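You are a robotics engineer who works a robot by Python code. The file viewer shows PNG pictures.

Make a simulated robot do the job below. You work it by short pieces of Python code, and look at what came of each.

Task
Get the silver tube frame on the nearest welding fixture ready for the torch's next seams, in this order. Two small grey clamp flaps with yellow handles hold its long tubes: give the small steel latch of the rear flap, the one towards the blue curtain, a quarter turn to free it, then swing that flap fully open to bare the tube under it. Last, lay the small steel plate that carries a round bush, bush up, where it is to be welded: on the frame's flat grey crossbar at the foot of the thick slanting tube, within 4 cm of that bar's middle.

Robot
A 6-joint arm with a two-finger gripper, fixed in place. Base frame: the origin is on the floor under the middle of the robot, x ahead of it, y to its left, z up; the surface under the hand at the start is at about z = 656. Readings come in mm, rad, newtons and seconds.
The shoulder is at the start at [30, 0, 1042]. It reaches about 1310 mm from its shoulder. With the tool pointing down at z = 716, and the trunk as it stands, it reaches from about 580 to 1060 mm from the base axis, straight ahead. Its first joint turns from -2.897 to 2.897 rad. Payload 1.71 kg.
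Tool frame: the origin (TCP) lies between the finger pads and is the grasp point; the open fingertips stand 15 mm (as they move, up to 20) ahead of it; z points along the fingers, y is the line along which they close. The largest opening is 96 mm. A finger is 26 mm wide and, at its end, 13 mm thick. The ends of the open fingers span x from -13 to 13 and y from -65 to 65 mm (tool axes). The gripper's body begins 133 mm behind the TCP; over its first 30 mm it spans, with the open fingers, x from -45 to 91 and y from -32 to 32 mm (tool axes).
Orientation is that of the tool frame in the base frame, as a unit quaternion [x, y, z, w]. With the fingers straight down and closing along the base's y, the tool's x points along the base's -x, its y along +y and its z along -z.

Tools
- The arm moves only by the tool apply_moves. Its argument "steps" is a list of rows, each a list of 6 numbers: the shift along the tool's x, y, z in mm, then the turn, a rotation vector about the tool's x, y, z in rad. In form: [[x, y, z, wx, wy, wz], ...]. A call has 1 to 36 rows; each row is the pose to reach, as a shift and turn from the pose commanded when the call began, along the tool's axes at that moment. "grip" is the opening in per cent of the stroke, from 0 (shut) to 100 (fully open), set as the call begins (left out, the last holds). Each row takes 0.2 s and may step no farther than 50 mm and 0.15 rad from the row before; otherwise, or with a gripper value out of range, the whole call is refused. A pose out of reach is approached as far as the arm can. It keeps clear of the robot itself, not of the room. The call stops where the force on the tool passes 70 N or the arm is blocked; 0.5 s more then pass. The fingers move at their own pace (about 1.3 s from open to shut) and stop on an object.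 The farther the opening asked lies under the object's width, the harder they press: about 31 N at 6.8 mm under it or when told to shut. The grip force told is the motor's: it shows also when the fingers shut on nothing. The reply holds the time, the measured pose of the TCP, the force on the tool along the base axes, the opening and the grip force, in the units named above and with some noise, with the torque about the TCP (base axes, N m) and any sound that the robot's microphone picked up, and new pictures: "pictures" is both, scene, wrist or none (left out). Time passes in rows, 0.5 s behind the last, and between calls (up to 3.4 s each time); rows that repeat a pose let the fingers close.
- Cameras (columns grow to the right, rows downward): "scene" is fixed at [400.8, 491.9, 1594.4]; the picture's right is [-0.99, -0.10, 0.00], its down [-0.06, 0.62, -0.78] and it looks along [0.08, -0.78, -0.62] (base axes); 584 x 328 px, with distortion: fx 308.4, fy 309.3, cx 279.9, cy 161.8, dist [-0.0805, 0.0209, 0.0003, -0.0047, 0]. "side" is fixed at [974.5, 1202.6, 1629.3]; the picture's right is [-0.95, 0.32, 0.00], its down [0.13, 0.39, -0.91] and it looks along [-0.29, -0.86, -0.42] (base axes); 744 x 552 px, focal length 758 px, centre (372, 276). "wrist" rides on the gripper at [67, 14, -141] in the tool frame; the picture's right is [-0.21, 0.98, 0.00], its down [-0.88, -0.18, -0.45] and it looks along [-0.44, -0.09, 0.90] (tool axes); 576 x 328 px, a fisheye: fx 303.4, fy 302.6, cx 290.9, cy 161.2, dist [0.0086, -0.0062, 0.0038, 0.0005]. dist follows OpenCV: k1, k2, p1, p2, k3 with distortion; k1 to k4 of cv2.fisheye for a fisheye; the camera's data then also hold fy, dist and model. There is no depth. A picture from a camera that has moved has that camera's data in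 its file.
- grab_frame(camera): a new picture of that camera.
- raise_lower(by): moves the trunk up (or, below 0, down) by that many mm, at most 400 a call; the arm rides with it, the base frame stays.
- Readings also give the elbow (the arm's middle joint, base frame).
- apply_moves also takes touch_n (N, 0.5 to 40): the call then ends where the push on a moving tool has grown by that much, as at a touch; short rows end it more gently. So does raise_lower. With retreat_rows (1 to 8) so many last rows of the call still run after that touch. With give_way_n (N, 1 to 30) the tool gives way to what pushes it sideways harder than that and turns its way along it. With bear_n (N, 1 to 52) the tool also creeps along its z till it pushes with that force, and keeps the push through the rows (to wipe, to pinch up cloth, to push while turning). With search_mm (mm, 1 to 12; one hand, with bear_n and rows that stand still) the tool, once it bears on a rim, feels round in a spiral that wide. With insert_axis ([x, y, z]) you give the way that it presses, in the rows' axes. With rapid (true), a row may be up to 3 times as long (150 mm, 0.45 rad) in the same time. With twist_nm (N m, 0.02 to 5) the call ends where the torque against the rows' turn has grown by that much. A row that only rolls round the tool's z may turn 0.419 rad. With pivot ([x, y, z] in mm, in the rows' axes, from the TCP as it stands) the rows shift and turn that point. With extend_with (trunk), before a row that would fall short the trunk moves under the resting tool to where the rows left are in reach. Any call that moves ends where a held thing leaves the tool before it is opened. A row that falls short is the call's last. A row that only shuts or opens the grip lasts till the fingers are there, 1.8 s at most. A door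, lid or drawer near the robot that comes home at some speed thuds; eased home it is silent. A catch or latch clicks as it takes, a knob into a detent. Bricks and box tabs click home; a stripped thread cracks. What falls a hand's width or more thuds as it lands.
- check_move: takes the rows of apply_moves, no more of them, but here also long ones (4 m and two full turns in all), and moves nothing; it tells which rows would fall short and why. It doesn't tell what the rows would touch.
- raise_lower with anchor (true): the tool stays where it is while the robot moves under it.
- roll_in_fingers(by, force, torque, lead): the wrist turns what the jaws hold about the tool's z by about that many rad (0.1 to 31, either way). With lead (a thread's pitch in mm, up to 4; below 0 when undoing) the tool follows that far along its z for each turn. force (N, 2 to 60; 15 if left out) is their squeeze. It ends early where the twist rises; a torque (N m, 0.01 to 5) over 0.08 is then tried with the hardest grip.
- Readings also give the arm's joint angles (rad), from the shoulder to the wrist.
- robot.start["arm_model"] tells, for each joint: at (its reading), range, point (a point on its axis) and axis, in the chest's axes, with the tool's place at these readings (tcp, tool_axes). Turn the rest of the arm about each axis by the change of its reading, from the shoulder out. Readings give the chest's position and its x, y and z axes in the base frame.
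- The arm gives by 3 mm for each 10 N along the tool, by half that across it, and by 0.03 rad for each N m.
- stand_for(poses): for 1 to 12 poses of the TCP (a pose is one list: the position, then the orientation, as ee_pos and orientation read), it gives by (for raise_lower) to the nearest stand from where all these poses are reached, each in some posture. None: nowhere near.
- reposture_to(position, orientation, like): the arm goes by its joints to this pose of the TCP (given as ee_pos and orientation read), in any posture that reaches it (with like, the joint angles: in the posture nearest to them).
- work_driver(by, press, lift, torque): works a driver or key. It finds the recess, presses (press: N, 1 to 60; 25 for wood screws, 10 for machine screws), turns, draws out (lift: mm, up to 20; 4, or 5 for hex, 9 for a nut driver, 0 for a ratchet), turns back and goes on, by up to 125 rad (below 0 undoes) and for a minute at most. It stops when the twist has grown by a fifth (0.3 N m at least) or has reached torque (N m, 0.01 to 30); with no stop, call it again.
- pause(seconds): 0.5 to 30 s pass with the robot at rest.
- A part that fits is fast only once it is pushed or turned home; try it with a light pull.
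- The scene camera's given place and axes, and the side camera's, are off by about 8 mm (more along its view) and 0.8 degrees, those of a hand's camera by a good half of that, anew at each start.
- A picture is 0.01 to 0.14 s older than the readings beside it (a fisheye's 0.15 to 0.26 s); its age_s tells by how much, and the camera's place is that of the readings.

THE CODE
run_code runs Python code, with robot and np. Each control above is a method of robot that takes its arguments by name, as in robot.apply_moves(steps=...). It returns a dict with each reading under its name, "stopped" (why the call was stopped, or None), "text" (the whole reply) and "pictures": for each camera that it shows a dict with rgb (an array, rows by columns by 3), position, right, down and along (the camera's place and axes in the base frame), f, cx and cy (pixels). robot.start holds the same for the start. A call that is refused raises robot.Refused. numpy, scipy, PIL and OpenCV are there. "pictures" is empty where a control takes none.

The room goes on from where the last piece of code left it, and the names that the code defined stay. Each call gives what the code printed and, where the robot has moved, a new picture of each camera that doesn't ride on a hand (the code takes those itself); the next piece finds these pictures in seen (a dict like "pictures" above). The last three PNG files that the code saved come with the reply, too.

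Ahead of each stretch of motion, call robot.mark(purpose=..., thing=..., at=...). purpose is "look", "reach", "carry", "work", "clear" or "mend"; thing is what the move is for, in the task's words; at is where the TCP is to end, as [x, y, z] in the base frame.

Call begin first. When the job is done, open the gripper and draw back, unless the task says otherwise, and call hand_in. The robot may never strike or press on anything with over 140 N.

Request:
begin()

```text
The code runs in /workdir/runs/start0.
time: 0.0
ee_pos: [98.0, -440.2, 1277.9]
orientation: [0.0, 1.0, 0.0, -0.001]
wrist_force: [0.2, 0.2, -0.1]
moment: [0.01, -0.02, 0.0]
opening: 96.1
finger_force: 0.0
joint angles: [1.468, -0.241, 0.0, 1.56, 0.014, 1.567, -1.468]
elbow: [17.7, 118.0, 1525.4]
trunk travel left (down, up): [-209.0, 181.0]
chest position: [15.5, -0.2, 1041.3]
chest axes: [[0.9999, 0.0002, -0.0155], [-0.0002, 1.0, 0.0], [0.0155, 0.0, 0.9999]]
at 0 s; pictures: scene, side
```

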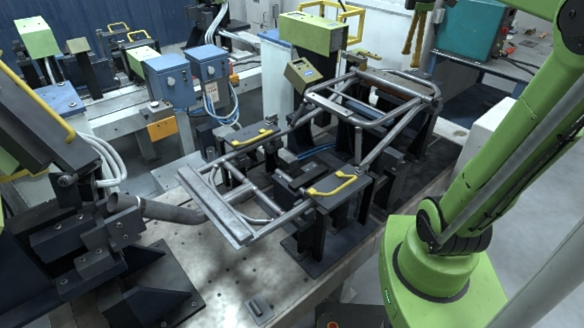

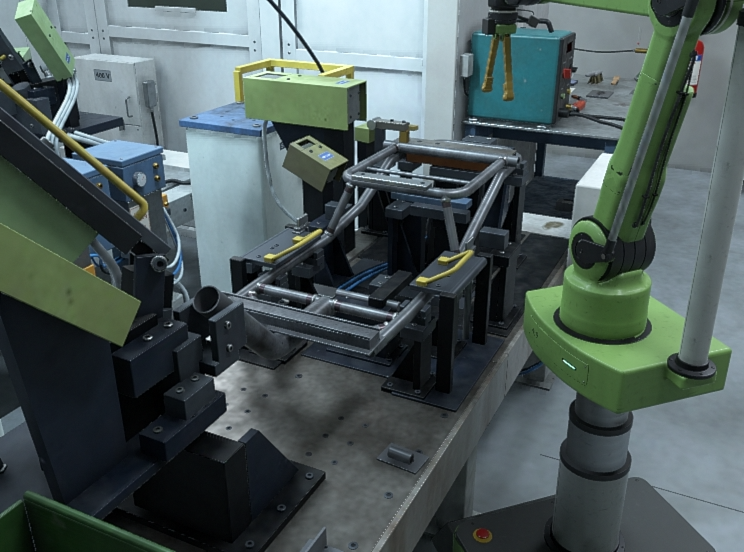

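```python
import cv2, os, json
from PIL import Image
print(os.getcwd())
s=robot.start
for k,v in s.items():
    if k not in ('pictures',): print(k, v)
for c,p in s['pictures'].items():
    print(c,{k:(v if k!='rgb' else v.shape) for k,v in p.items()})
def save(p,name,box=None,sc=2):
    im=p['rgb'] if isinstance(p,dict) else p
    if box: im=im[box[1]:box[3],box[0]:box[2]]
    im=cv2.resize(im,None,fx=sc,fy=sc,interpolation=cv2.INTER_CUBIC)
    Image.fromarray(im).save(name)
w=robot.grab_frame(camera='wrist')
print(w.keys())
print({k:(v if k!='rgb' else v.shape) for k,v in w['pictures']['wrist'].items()})
save(s['pictures']['scene'],'a.png',sc=3)
save(s['pictures']['side'],'b.png',sc=2)
save(w['pictures']['wrist'],'c.png',sc=2)
```

```text
/workdir/runs/start0
stopped None
text time: 0.0
ee_pos: [98.0, -440.2, 1277.9]
orientation: [0.0, 1.0, 0.0, -0.001]
wrist_force: [0.2, 0.2, -0.1]
moment: [0.01, -0.02, 0.0]
opening: 96.1
finger_force: 0.0
joint angles: [1.468, -0.241, 0.0, 1.56, 0.014, 1.567, -1.468]
elbow: [17.7, 118.0, 1525.4]
trunk travel left (down, up): [-209.0, 181.0]
chest position: [15.5, -0.2, 1041.3]
chest axes: [[0.9999, 0.0002, -0.0155], [-0.0002, 1.0, 0.0], [0.0155, 0.0, 0.9999]]
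time 0.0
ee_pos [98.0, -440.2, 1277.9]
orientation [0.0, 1.0, 0.0, -0.001]
wrist_force [0.2, 0.2, -0.1]
moment [0.01, -0.02, 0.0]
opening 96.1
finger_force 0.0
joint angles [1.468, -0.241, 0.0, 1.56, 0.014, 1.567, -1.468]
elbow [17.7, 118.0, 1525.4]
trunk travel left (down, up) [-209.0, 181.0]
chest position [15.5, -0.2, 1041.3]
chest axes [[0.9999, 0.0002, -0.0155], [-0.0002, 1.0, 0.0], [0.0155, 0.0, 0.9999]]
arm_model {'at': [1.46835, -0.2412, 0.0, 1.56085, 0.01414, 1.56713, -1.46835], 'range': [[-2.86234, 2.86234], [-0.90757, 1.46608], [0.0, 0.0], [0.48869, 2.9147], [-2.86234, 2.86234], [-2.00713, 2.00713], [-3.00197, 3.00197]], 'point': [[16.6, 0.0, -177.3], [13.9, 0.0, 0.6], [8.0, 35.6, 146.0], [-5.8, 118.6, 485.1], [41.2, -339.7, 490.5], [51.4, -439.2, 490.6], [53.4, -439.4, 425.7]], 'axis': [[0.0155, 0.0, -0.9999], [0.0, 0.0, 0.0], [0.0, 0.0, 0.0], [0.0, 0.0, 0.0], [0.1022, -0.9948, 0.0016], [0.9943, 0.1022, 0.0294], [0.0298, -0.0022, -0.9996]], 'slides': [False, False, False, False, False, False, False], 'tcp': [59.0, -439.8, 238.8], 'tool_axes': [[-0.9996, 0.0, -0.0298], [0.0, 1.0, -0.0022], [0.0298, -0.0022, -0.9996]]}
scene {'position': array([ 400.8,  491.9, 1594.4]), 'right': array([-0.995 , -0.1001,  0.    ]), 'down': array([-0.0622,  0.6186, -0.7832]), 'along': array([ 0.0784, -0.7793, -0.6217]), 'f': 308.4, 'cx': 279.9, 'cy': 161.8, 'fy': 309.3, 'dist': array([-0.0805,  0.0209,  0.0003, -0.0047,  0.    ]), 'model': 'radial', 'age_s': 0.08, 'rgb': (328, 584, 3)}
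wrist {'position': array([  31.3, -426. , 1418.7]), 'right': array([ 0.2059,  0.9786, -0.0033]), 'down': array([ 0.877 , -0.183 ,  0.4443]), 'along': array([ 0.4342, -0.0944, -0.8959]), 'f': 303.4, 'cx': 290.9, 'cy': 161.2, 'fy': 302.6, 'dist': array([ 0.0086, -0.0062,  0.0038,  0.0005]), 'model': 'fisheye', 'age_s': 0.23, 'rgb': (328, 576, 3)}
side {'position': array([ 974.5, 1202.6, 1629.3]), 'right': array([-0.9477,  0.3193,  0.    ]), 'down': array([ 0.1327,  0.3938, -0.9096]), 'along': array([-0.2904, -0.862 , -0.4155]), 'f': 758.3, 'cx': 372.0, 'cy': 276.0, 'age_s': 0.109, 'rgb': (552, 744, 3)}
dict_keys(['stopped', 'text', 'taken', 'pictures'])
{'position': array([  31.3, -426. , 1418.7]), 'right': array([ 0.2059,  0.9786, -0.0033]), 'down': array([ 0.877 , -0.183 ,  0.4443]), 'along': array([ 0.4342, -0.0944, -0.8959]), 'f': 303.4, 'cx': 290.9, 'cy': 161.2, 'fy': 302.6, 'dist': array([ 0.0086, -0.0062,  0.0038,  0.0005]), 'model': 'fisheye', 'age_s': 0.23, 'rgb': (328, 576, 3)}
at 0 s; pictures: a.png, b.png, c.png
```

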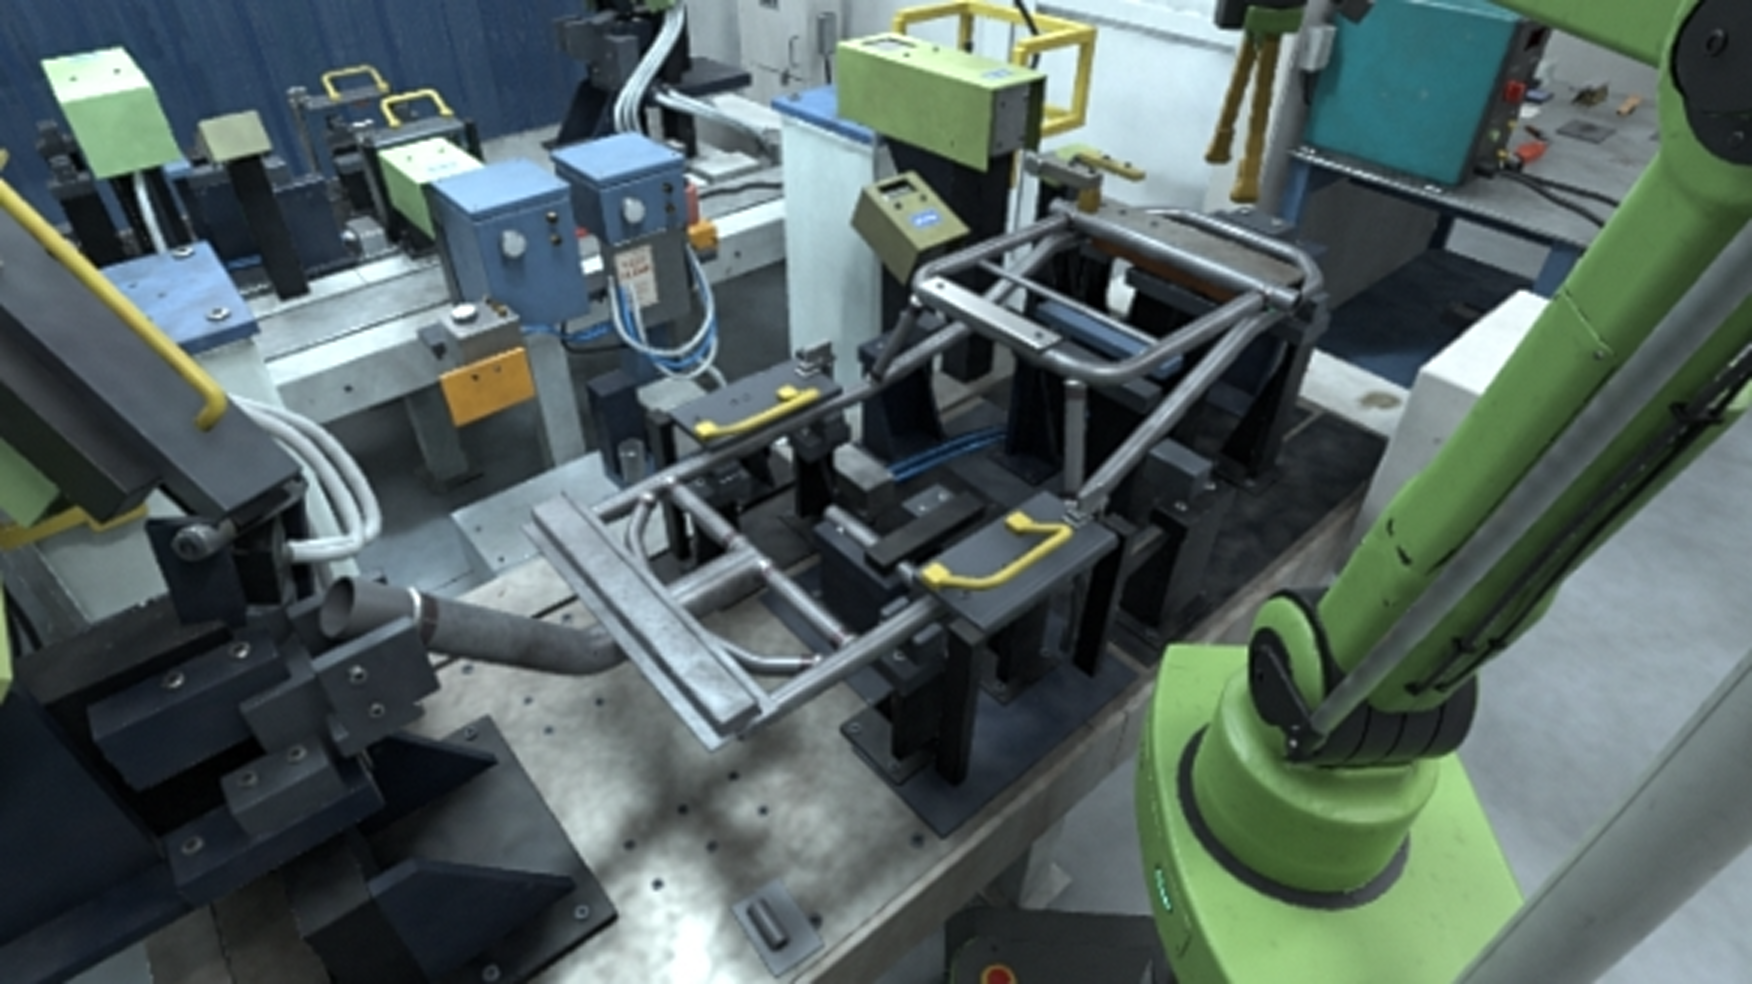

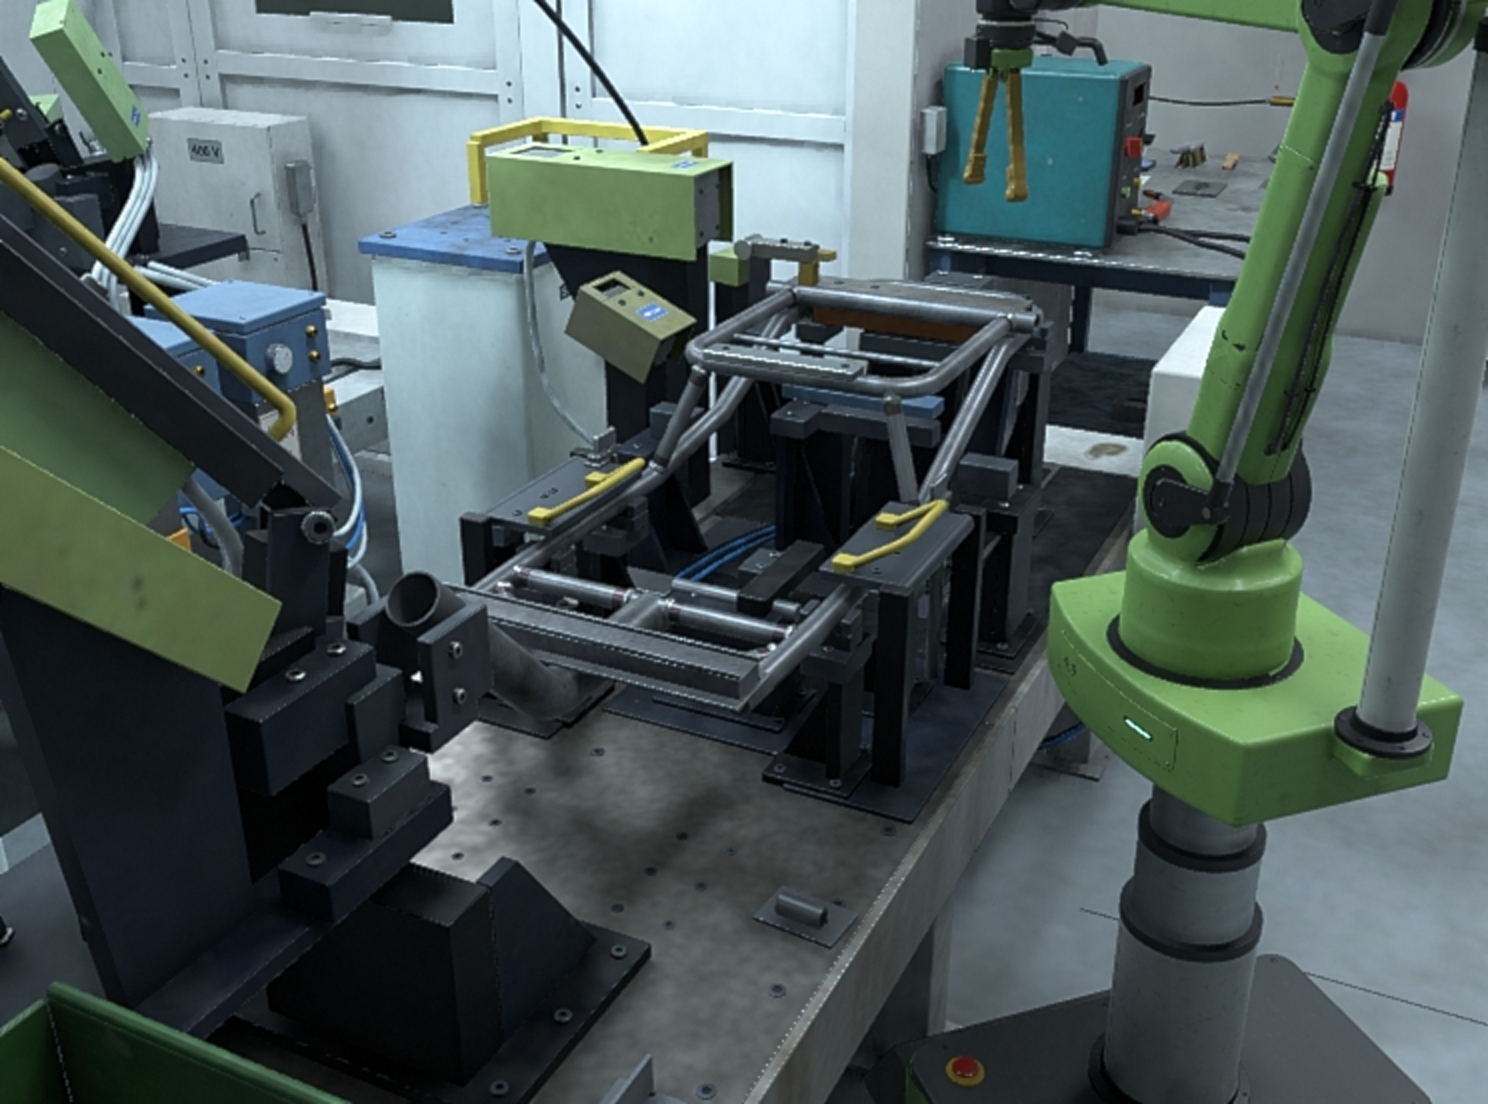

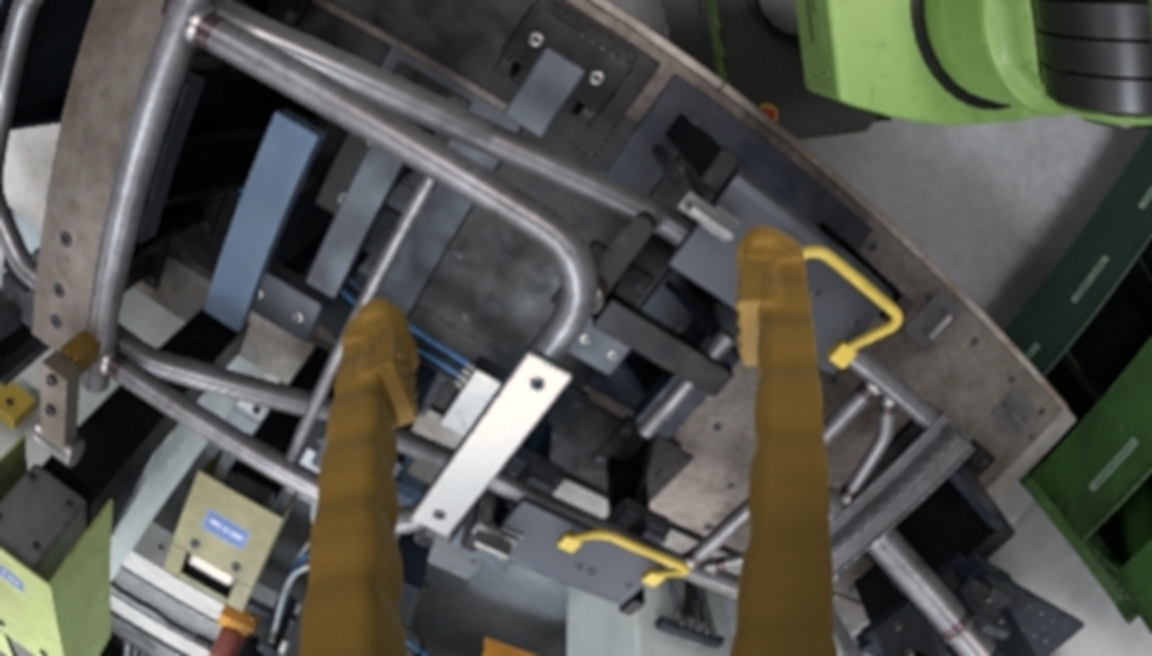

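```python
from scipy.spatial.transform import Rotation as Rot
from scipy.optimize import least_squares
def avg(cam,n=8):
    ps=[robot.grab_frame(camera=cam)['pictures'][cam] for i in range(n)]
    p=dict(ps[-1]); p['rgb']=np.clip(np.mean([q['rgb'].astype(float) for q in ps],0)+.5,0,255).astype(np.uint8)
    for k in ('position','right','down','along'): p[k]=np.mean([q[k] for q in ps],0)
    return p
def Kof(p): return np.array([[p['f'],0,p['cx']],[0,p.get('fy',p['f']),p['cy']],[0,0,1.]])
def Rof(p): return np.array([p['right'],p['down'],p['along']])
def ray(p,uv):
    uv=np.array(uv,float).reshape(1,1,2)
    m=p.get('model')
    if m=='fisheye': n=cv2.fisheye.undistortPoints(uv,Kof(p),np.array(p['dist']))
    elif m=='radial': n=cv2.undistortPoints(uv,Kof(p),np.array(p['dist']))
    else: n=cv2.undistortPoints(uv,Kof(p),None)
    d=Rof(p).T@np.r_[n.ravel(),1]; return d/np.linalg.norm(d)
def proj(p,X):
    X=np.atleast_2d(np.array(X,float)); c=(X-p['position'])@Rof(p).T
    m=p.get('model'); z=np.zeros(3)
    if m=='fisheye': uv,_=cv2.fisheye.projectPoints(c.reshape(-1,1,3),z,z,Kof(p),np.array(p['dist']))
    else: uv,_=cv2.projectPoints(c.reshape(-1,1,3),z,z,Kof(p),np.array(p['dist']) if m else None)
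    return uv.reshape(-1,2)
def tri(obs):
    A=np.zeros((3,3));b=np.zeros(3)
    for p,uv in obs:
        d=ray(p,uv);M=np.eye(3)-np.outer(d,d);A+=M;b+=M@p['position']
    X=np.linalg.solve(A,b)
    r=least_squares(lambda X:np.concatenate([proj(p,X)[0]-uv for p,uv in obs]),X)
    return np.round(r.x,1),np.round(r.fun,1)
def onz(p,uv,z):
    d=ray(p,uv); return p['position']+d*(z-p['position'][2])/d[2]
def zoom(p,name,box,sc=8,gamma=0.75,step=10,pts=None):
    im=p['rgb'][box[1]:box[3],box[0]:box[2]]
    im=(255*(im/255.)**gamma).astype(np.uint8)
    im=cv2.resize(im,None,fx=sc,fy=sc,interpolation=cv2.INTER_CUBIC).copy()
    for u in range((box[0]//step+1)*step,box[2],step):
        x=int((u-box[0]+.5)*sc); cv2.line(im,(x,0),(x,8),(255,0,0),1); cv2.putText(im,str(u),(x-12,20),0,.4,(255,60,60),1)
    for v in range((box[1]//step+1)*step,box[3],step):
        y=int((v-box[1]+.5)*sc); cv2.line(im,(0,y),(8,y),(255,0,0),1); cv2.putText(im,str(v),(10,y+4),0,.4,(255,60,60),1)
    if pts is not None:
        for uv in proj(p,pts):
            cv2.circle(im,(int((uv[0]-box[0]+.5)*sc),int((uv[1]-box[1]+.5)*sc)),2,(255,0,0),-1)
    Image.fromarray(im).save(name)
S0=avg('scene');D0=avg('side');W0=avg('wrist')
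zoom(S0,'a.png',(200,100,310,180),12)
zoom(D0,'b.png',(220,195,350,295),10)
zoom(W0,'c.png',(220,235,360,325),10)
print(robot.grab_frame(camera='wrist')['text'])
```

```text
taken
at 0 s; pictures: a.png, b.png, c.png
```

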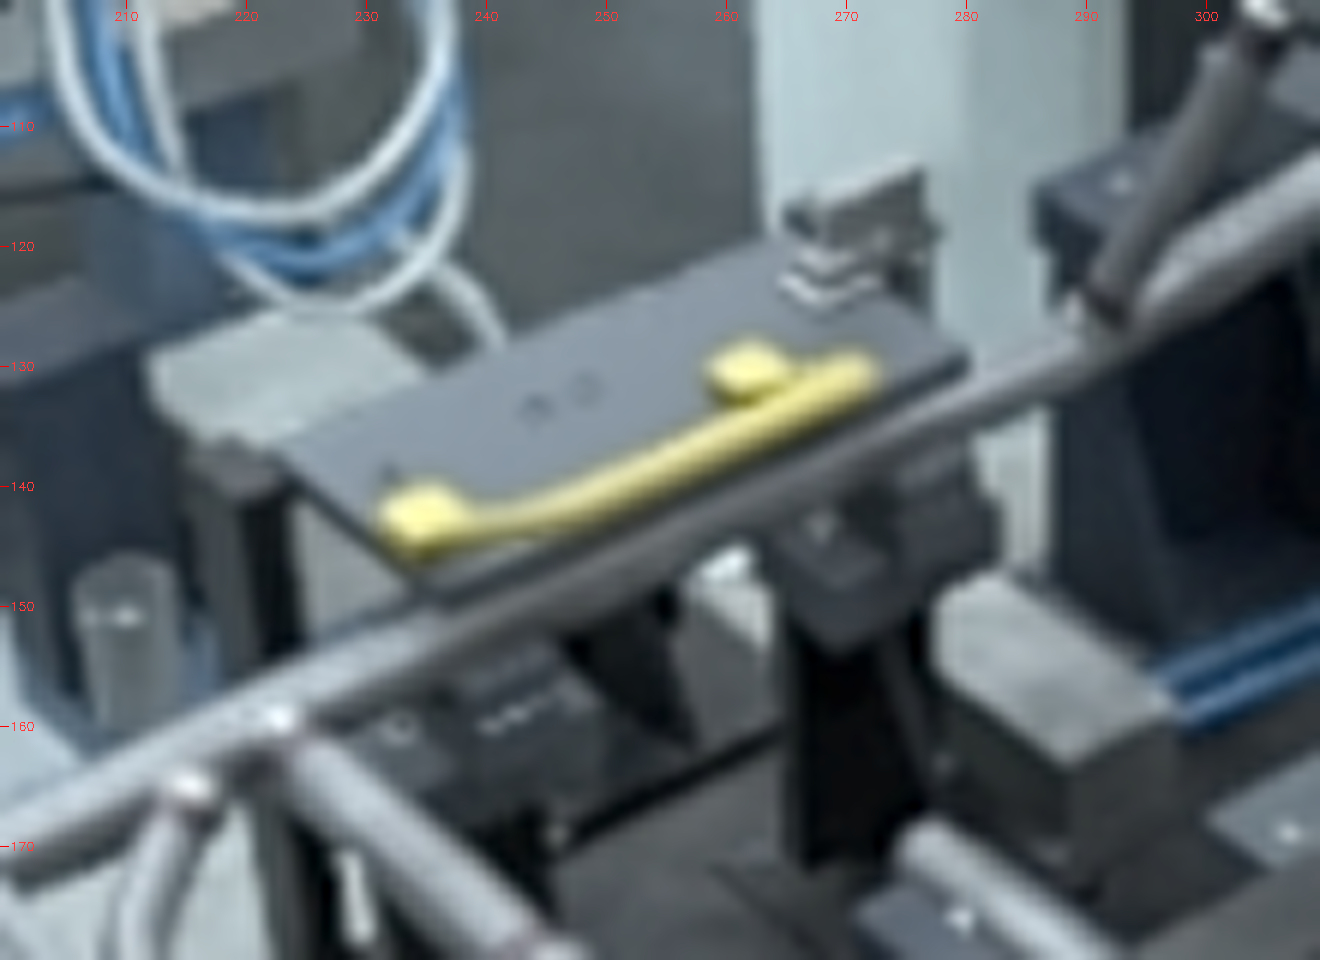

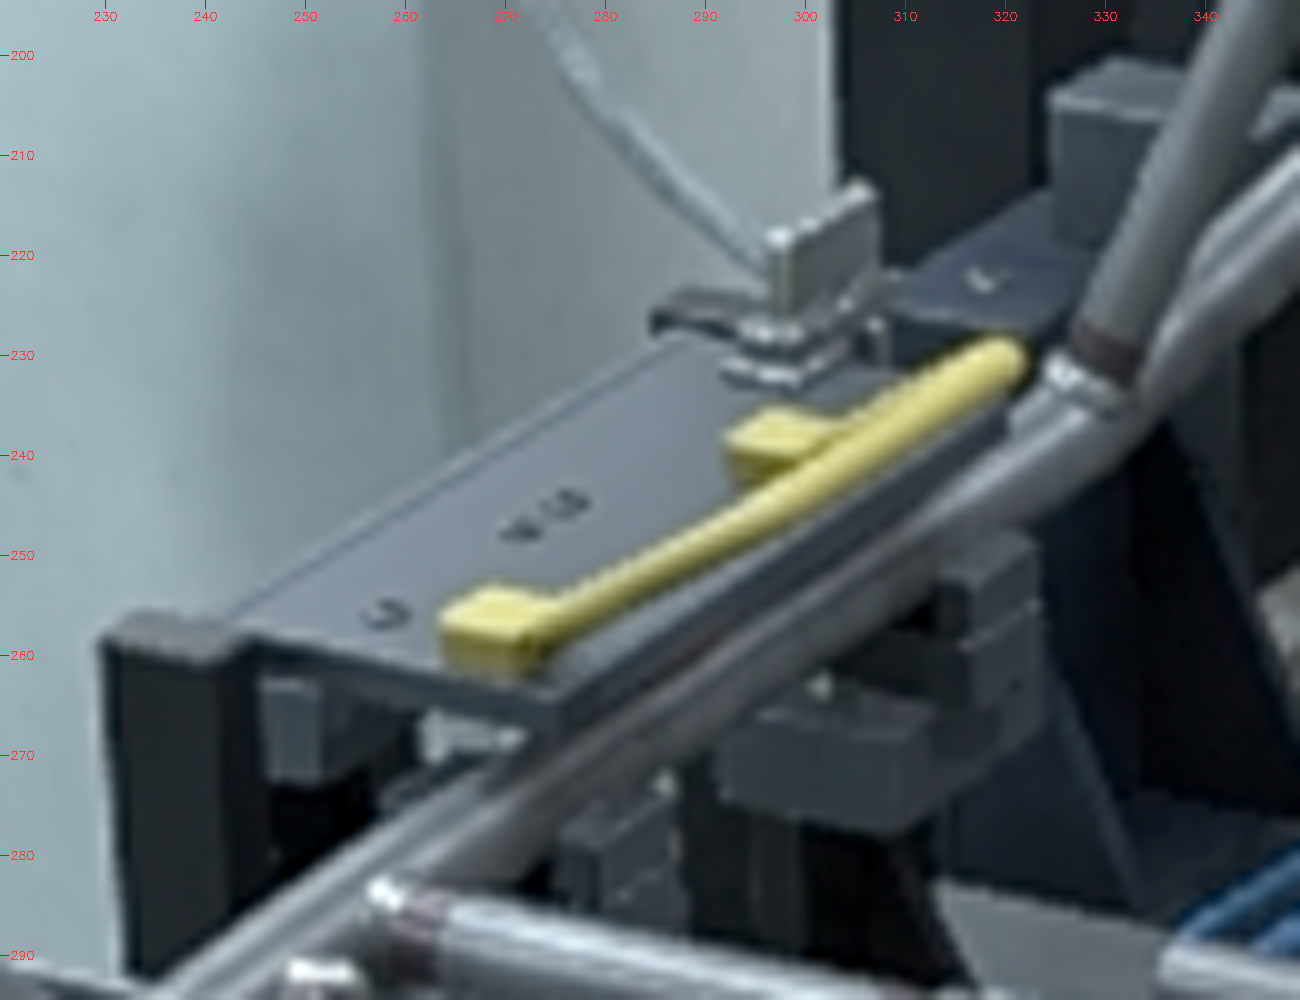

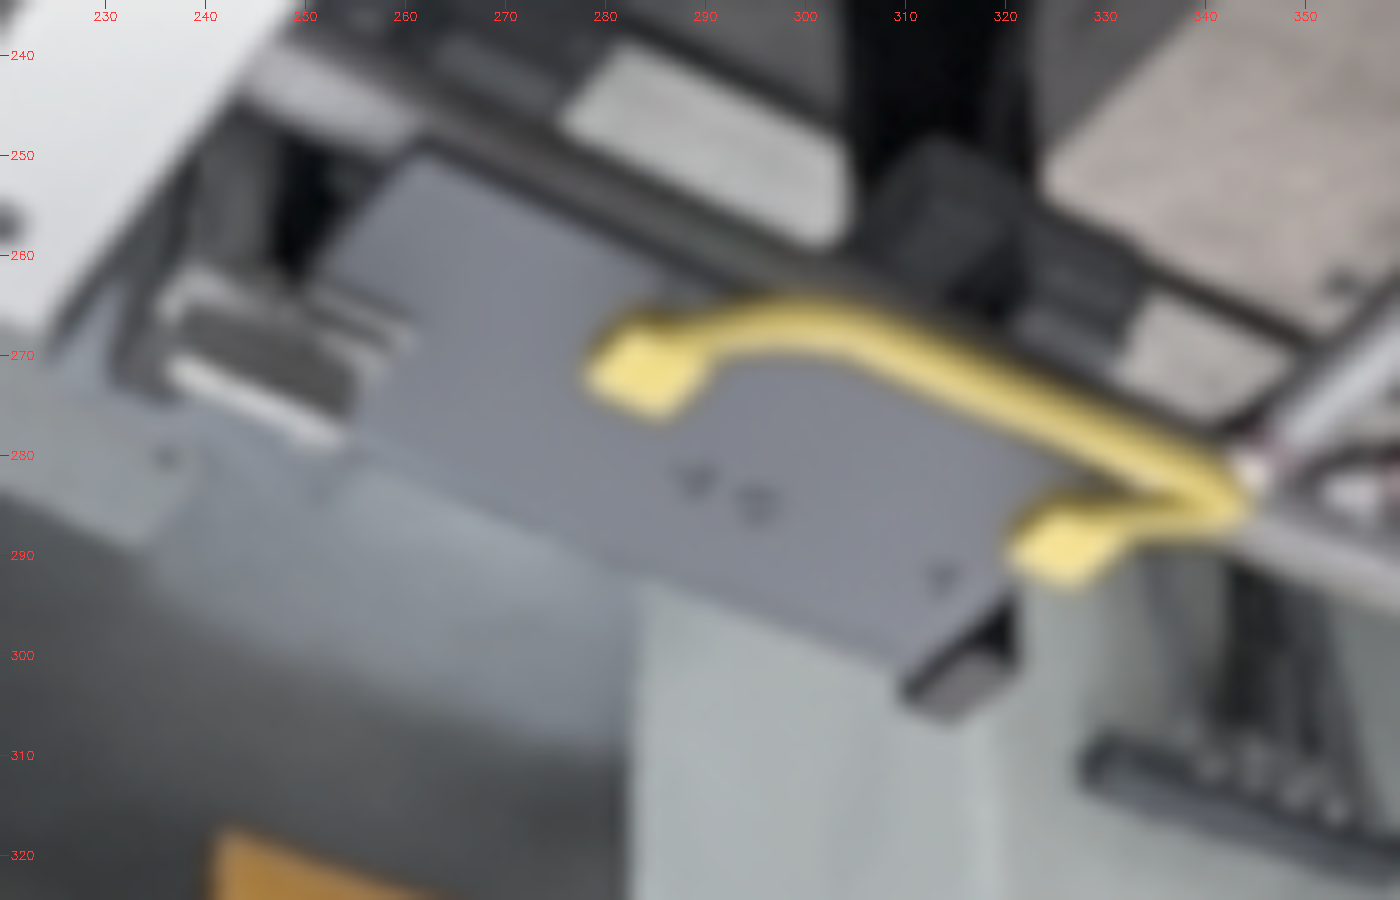

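```python
zoom(S0,'a.png',(285,145,395,225),12)
zoom(D0,'b.png',(390,225,520,325),10)
zoom(W0,'c.png',(320,70,490,200),8)
for n,o in dict(footA=[(S0,(234.7,142.2)),(D0,(269,255.7)),(W0,(326,289.7))],footB=[(S0,(261.8,130)),(D0,(297.5,237.7)),(W0,(284,272.3))],
 wingN=[(S0,(268,116.3)),(D0,(297.3,218)),(W0,(252.5,278))],wingF=[(S0,(275.8,113)),(D0,(305.5,213.3)),(W0,(237,271.5))]).items(): print(n,*tri(o))
```

```text
footA [ 670.3 -470.   909.8] [ 0.9  0.1  1.1  1.8 -0.5  2.7]
footB [ 577.4 -561.5  910.4] [ 0.9  0.7  1.2  1.7 -0.7  2.6]
wingN [ 559.3 -634.1  934.7] [ 1.2  0.4  1.3  2.2 -0.7  2.8]
wingF [ 529.9 -663.6  934.9] [ 1.1  0.6  1.2  2.  -0.7  2.6]
at 0 s; pictures: a.png, b.png, c.png
```

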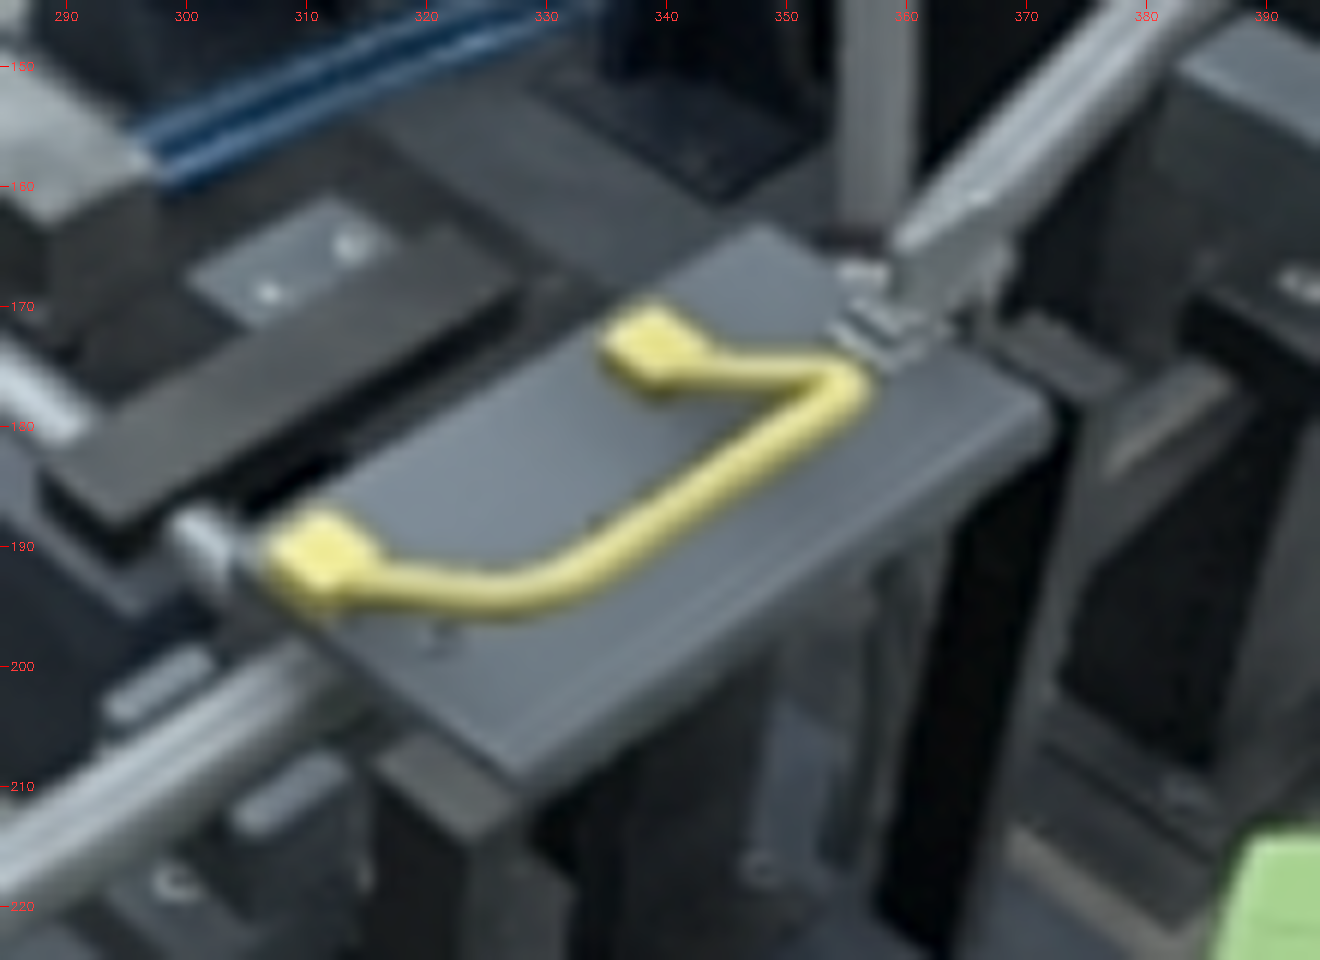

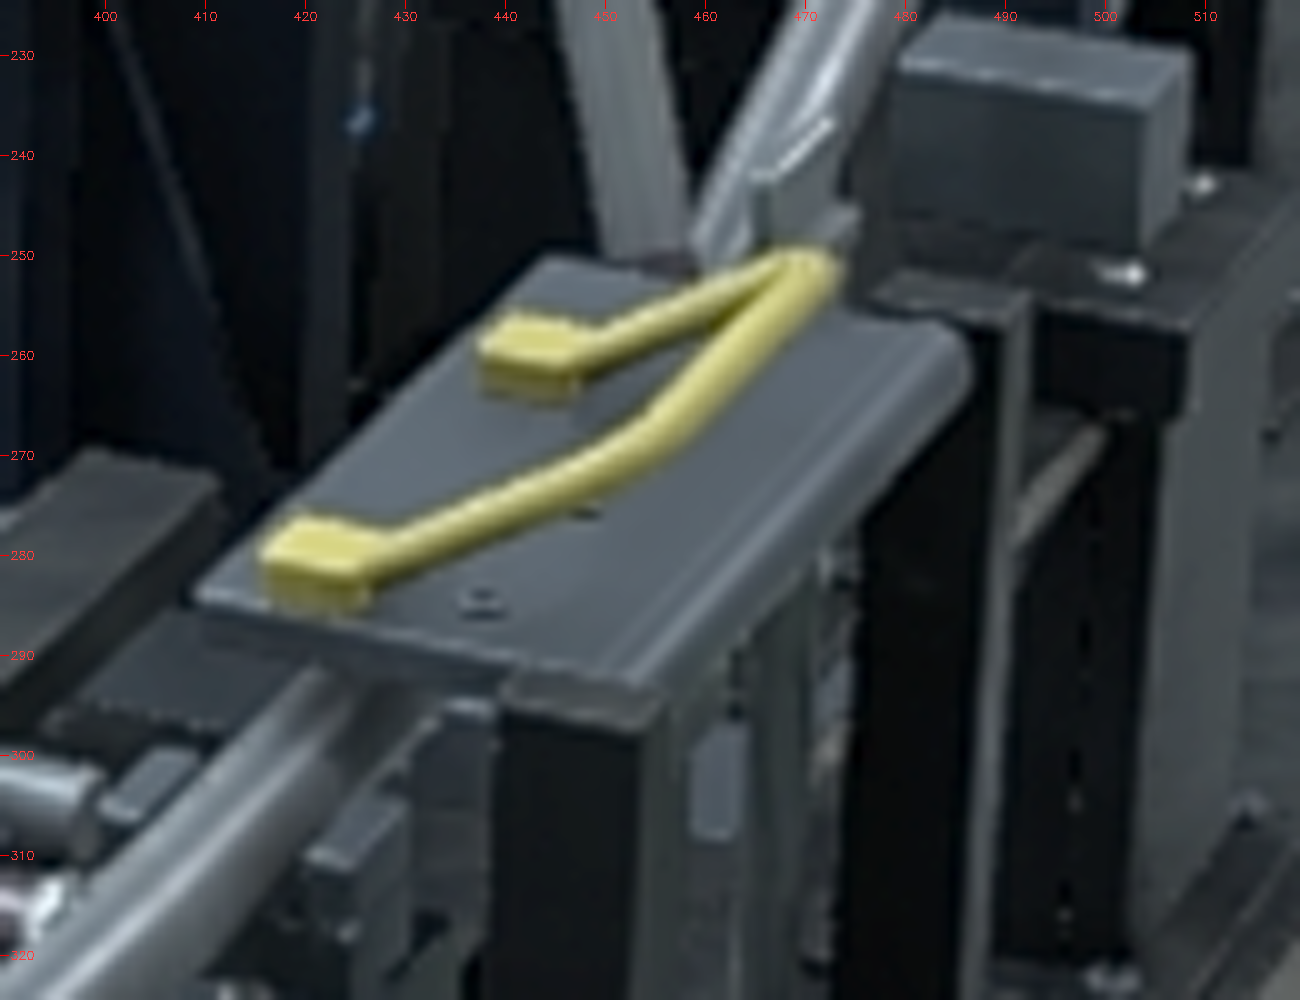

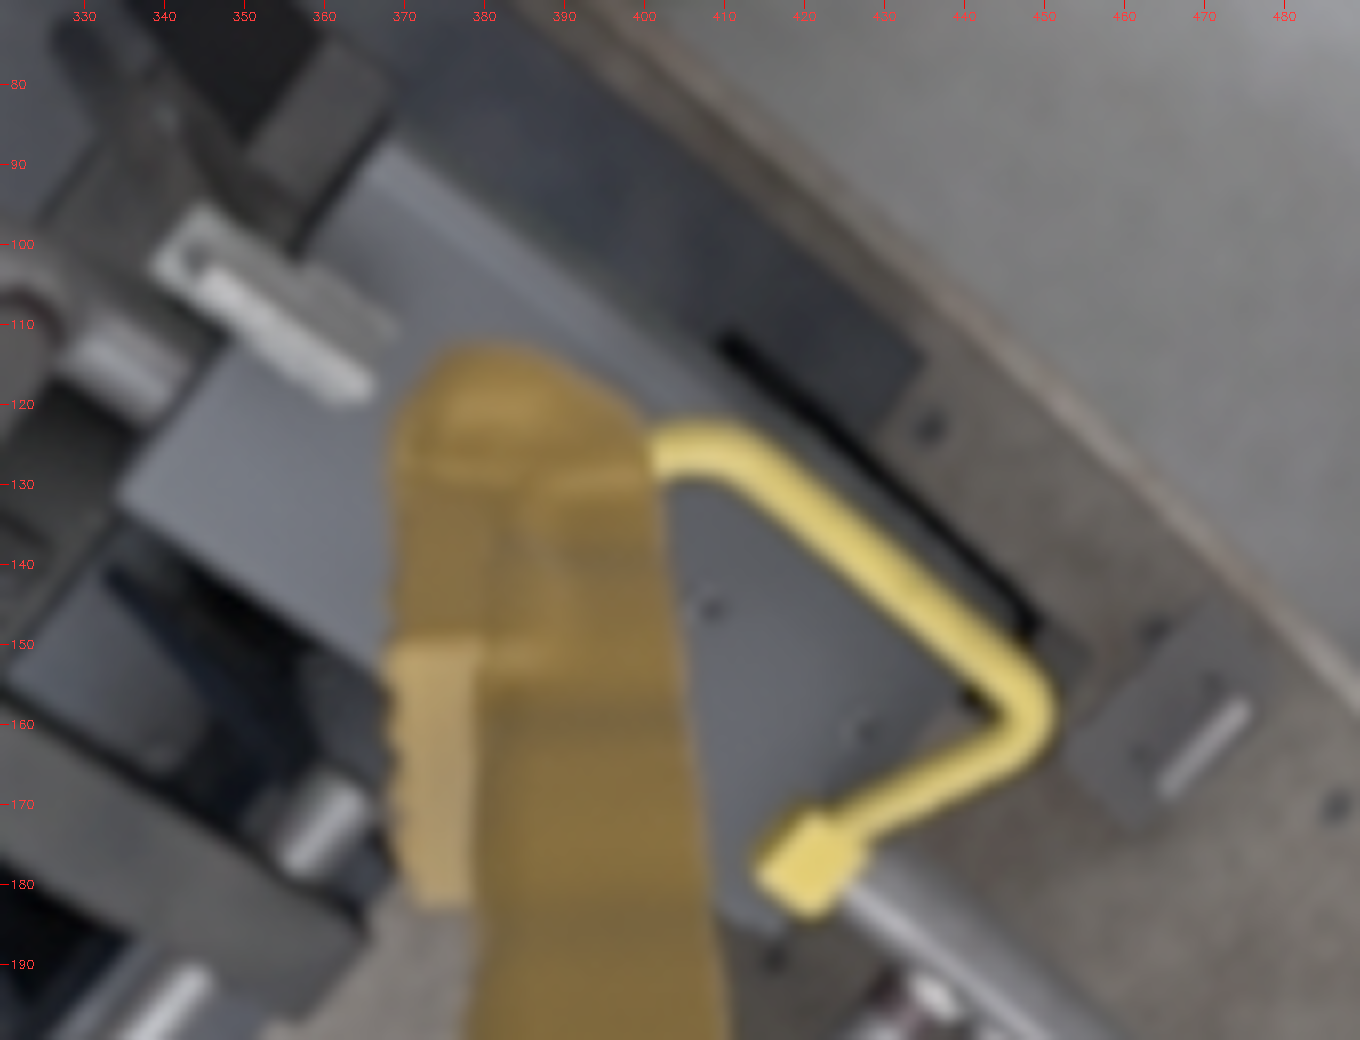

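```python
zoom(S0,'a.png',(160,150,330,328),7)
zoom(D0,'b.png',(210,270,470,490),6)
zoom(W0,'c.png',(390,130,560,328),6)
```

```text
at 0 s; pictures: a.png, b.png, c.png
```

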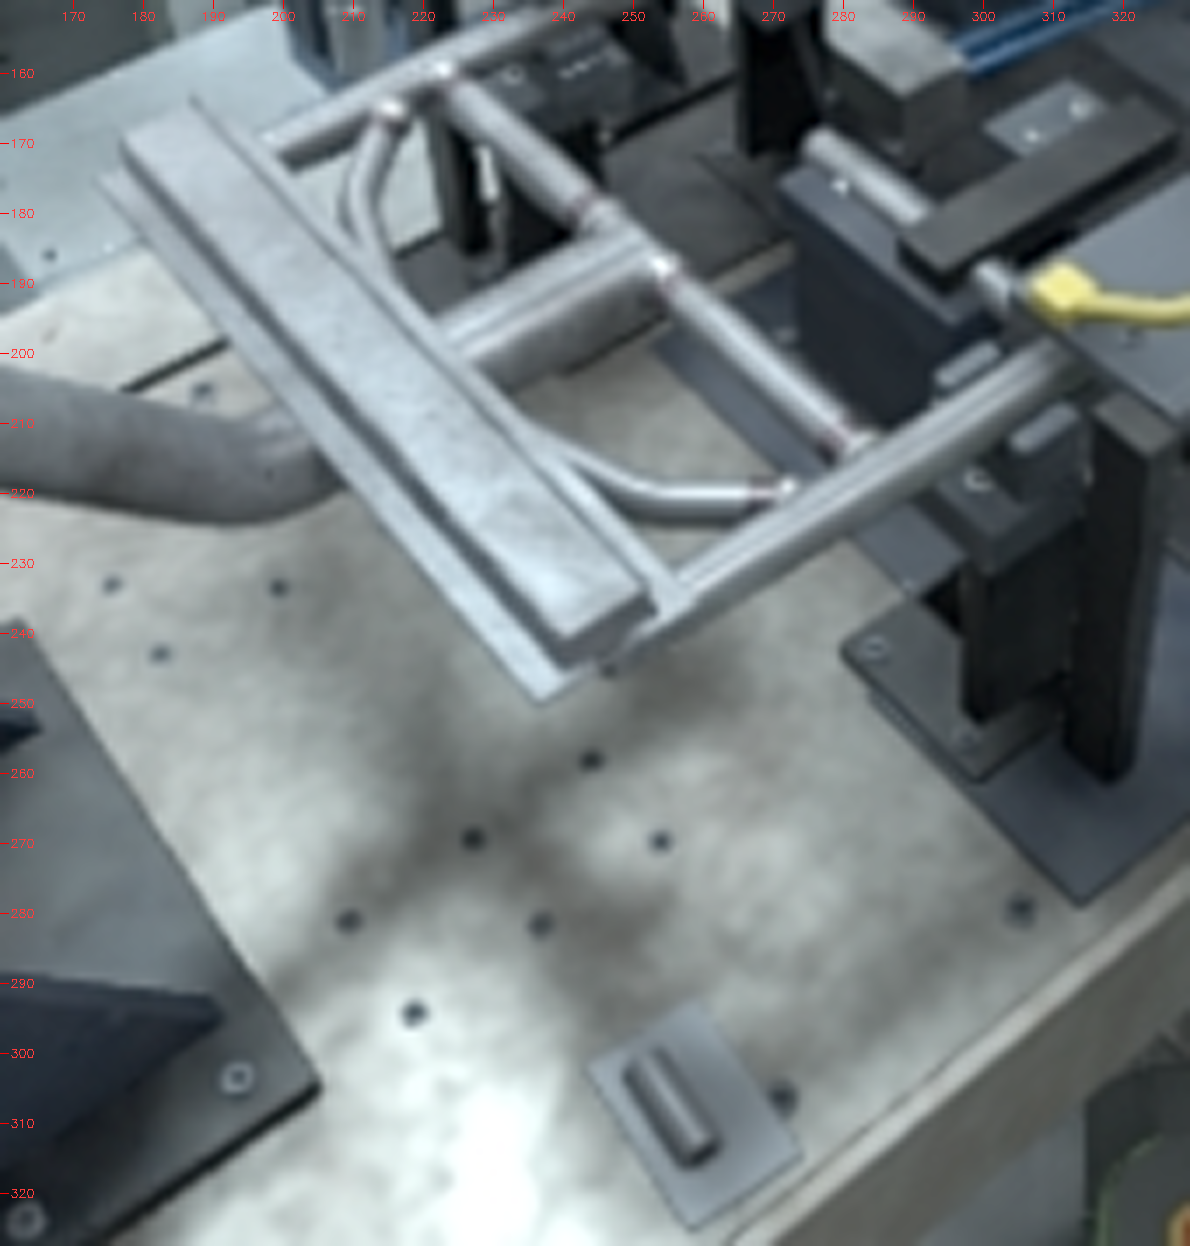

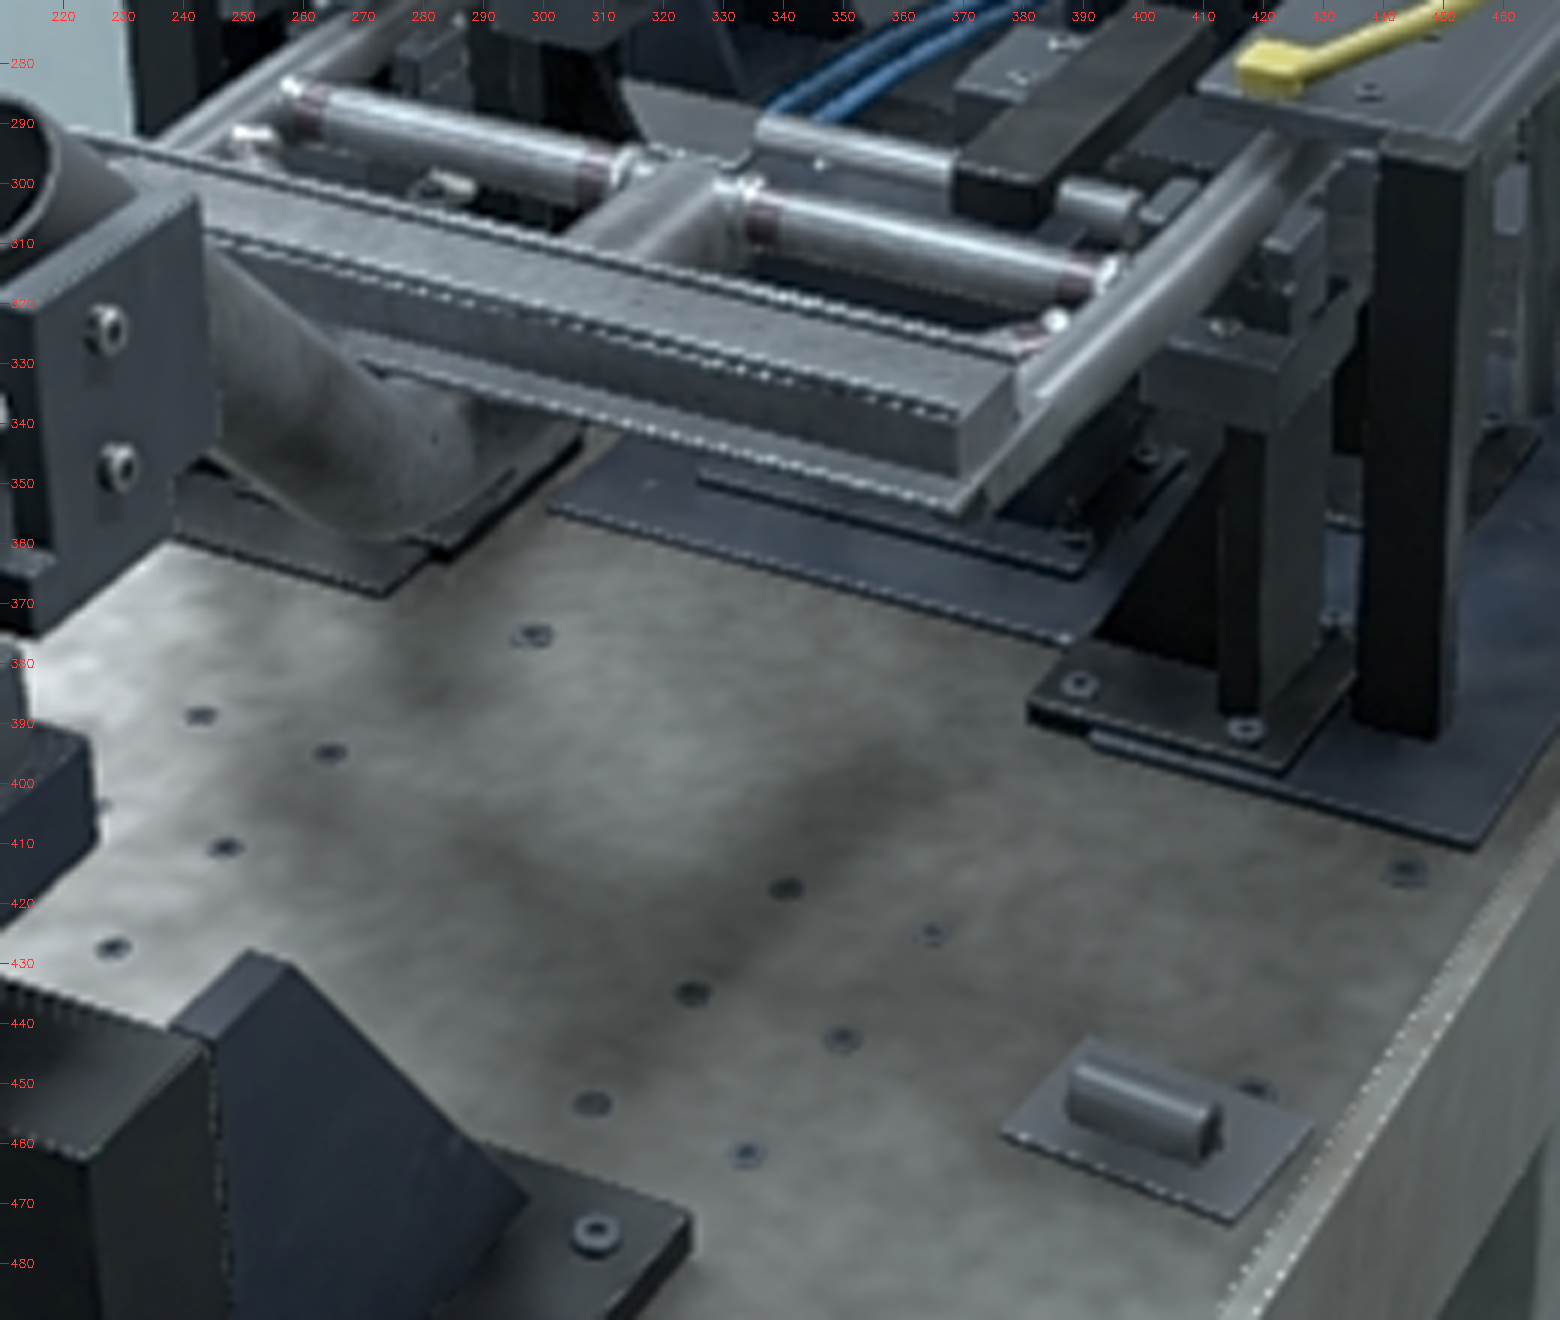

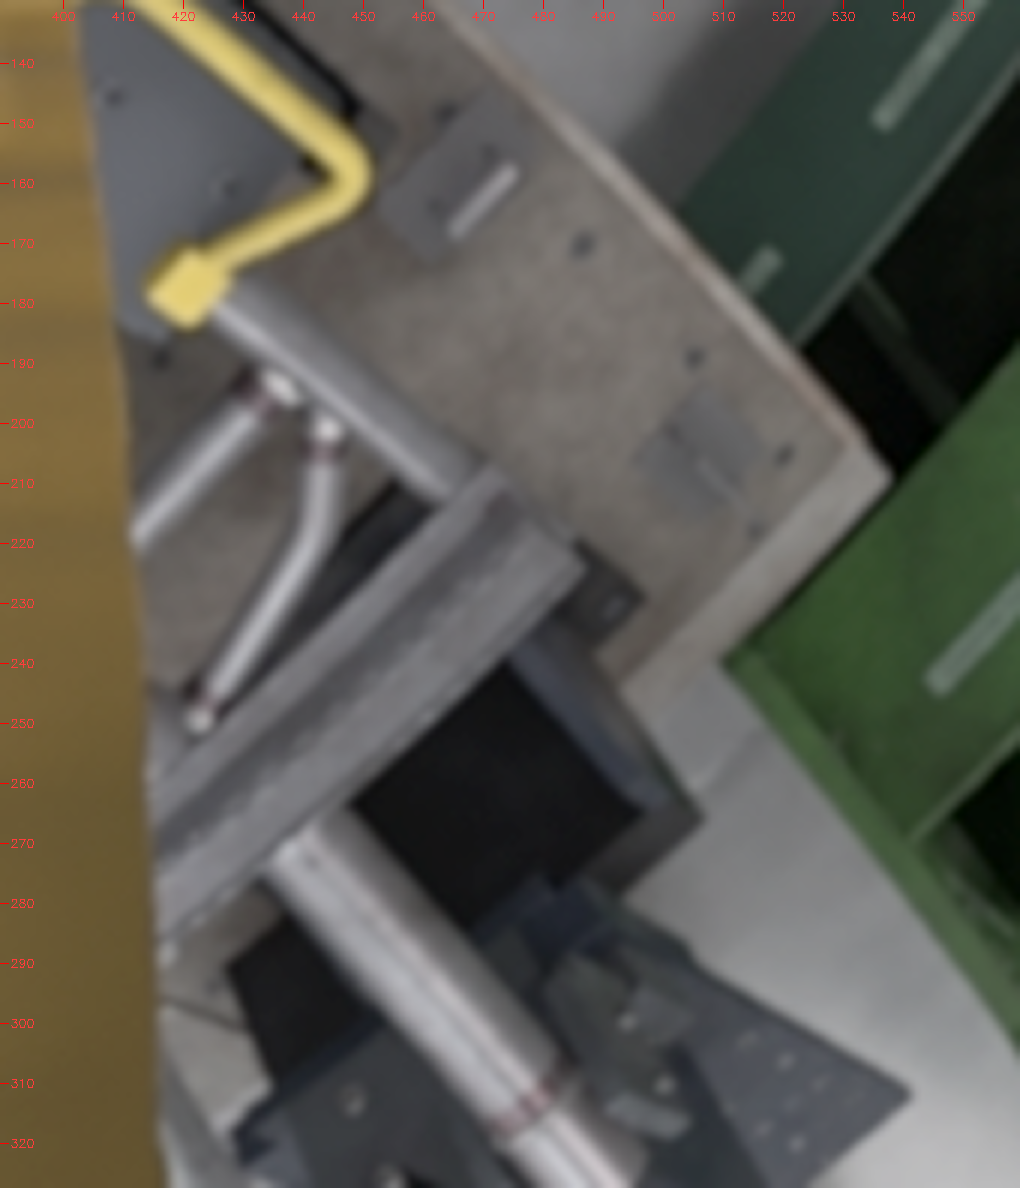

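```python
zoom(S0,'a.png',(270,0,450,140),8)
zoom(D0,'b.png',(235,10,540,220),5)
zoom(W0,'c.png',(0,140,300,328),5)
```

```text
at 0 s; pictures: a.png, b.png, c.png
```

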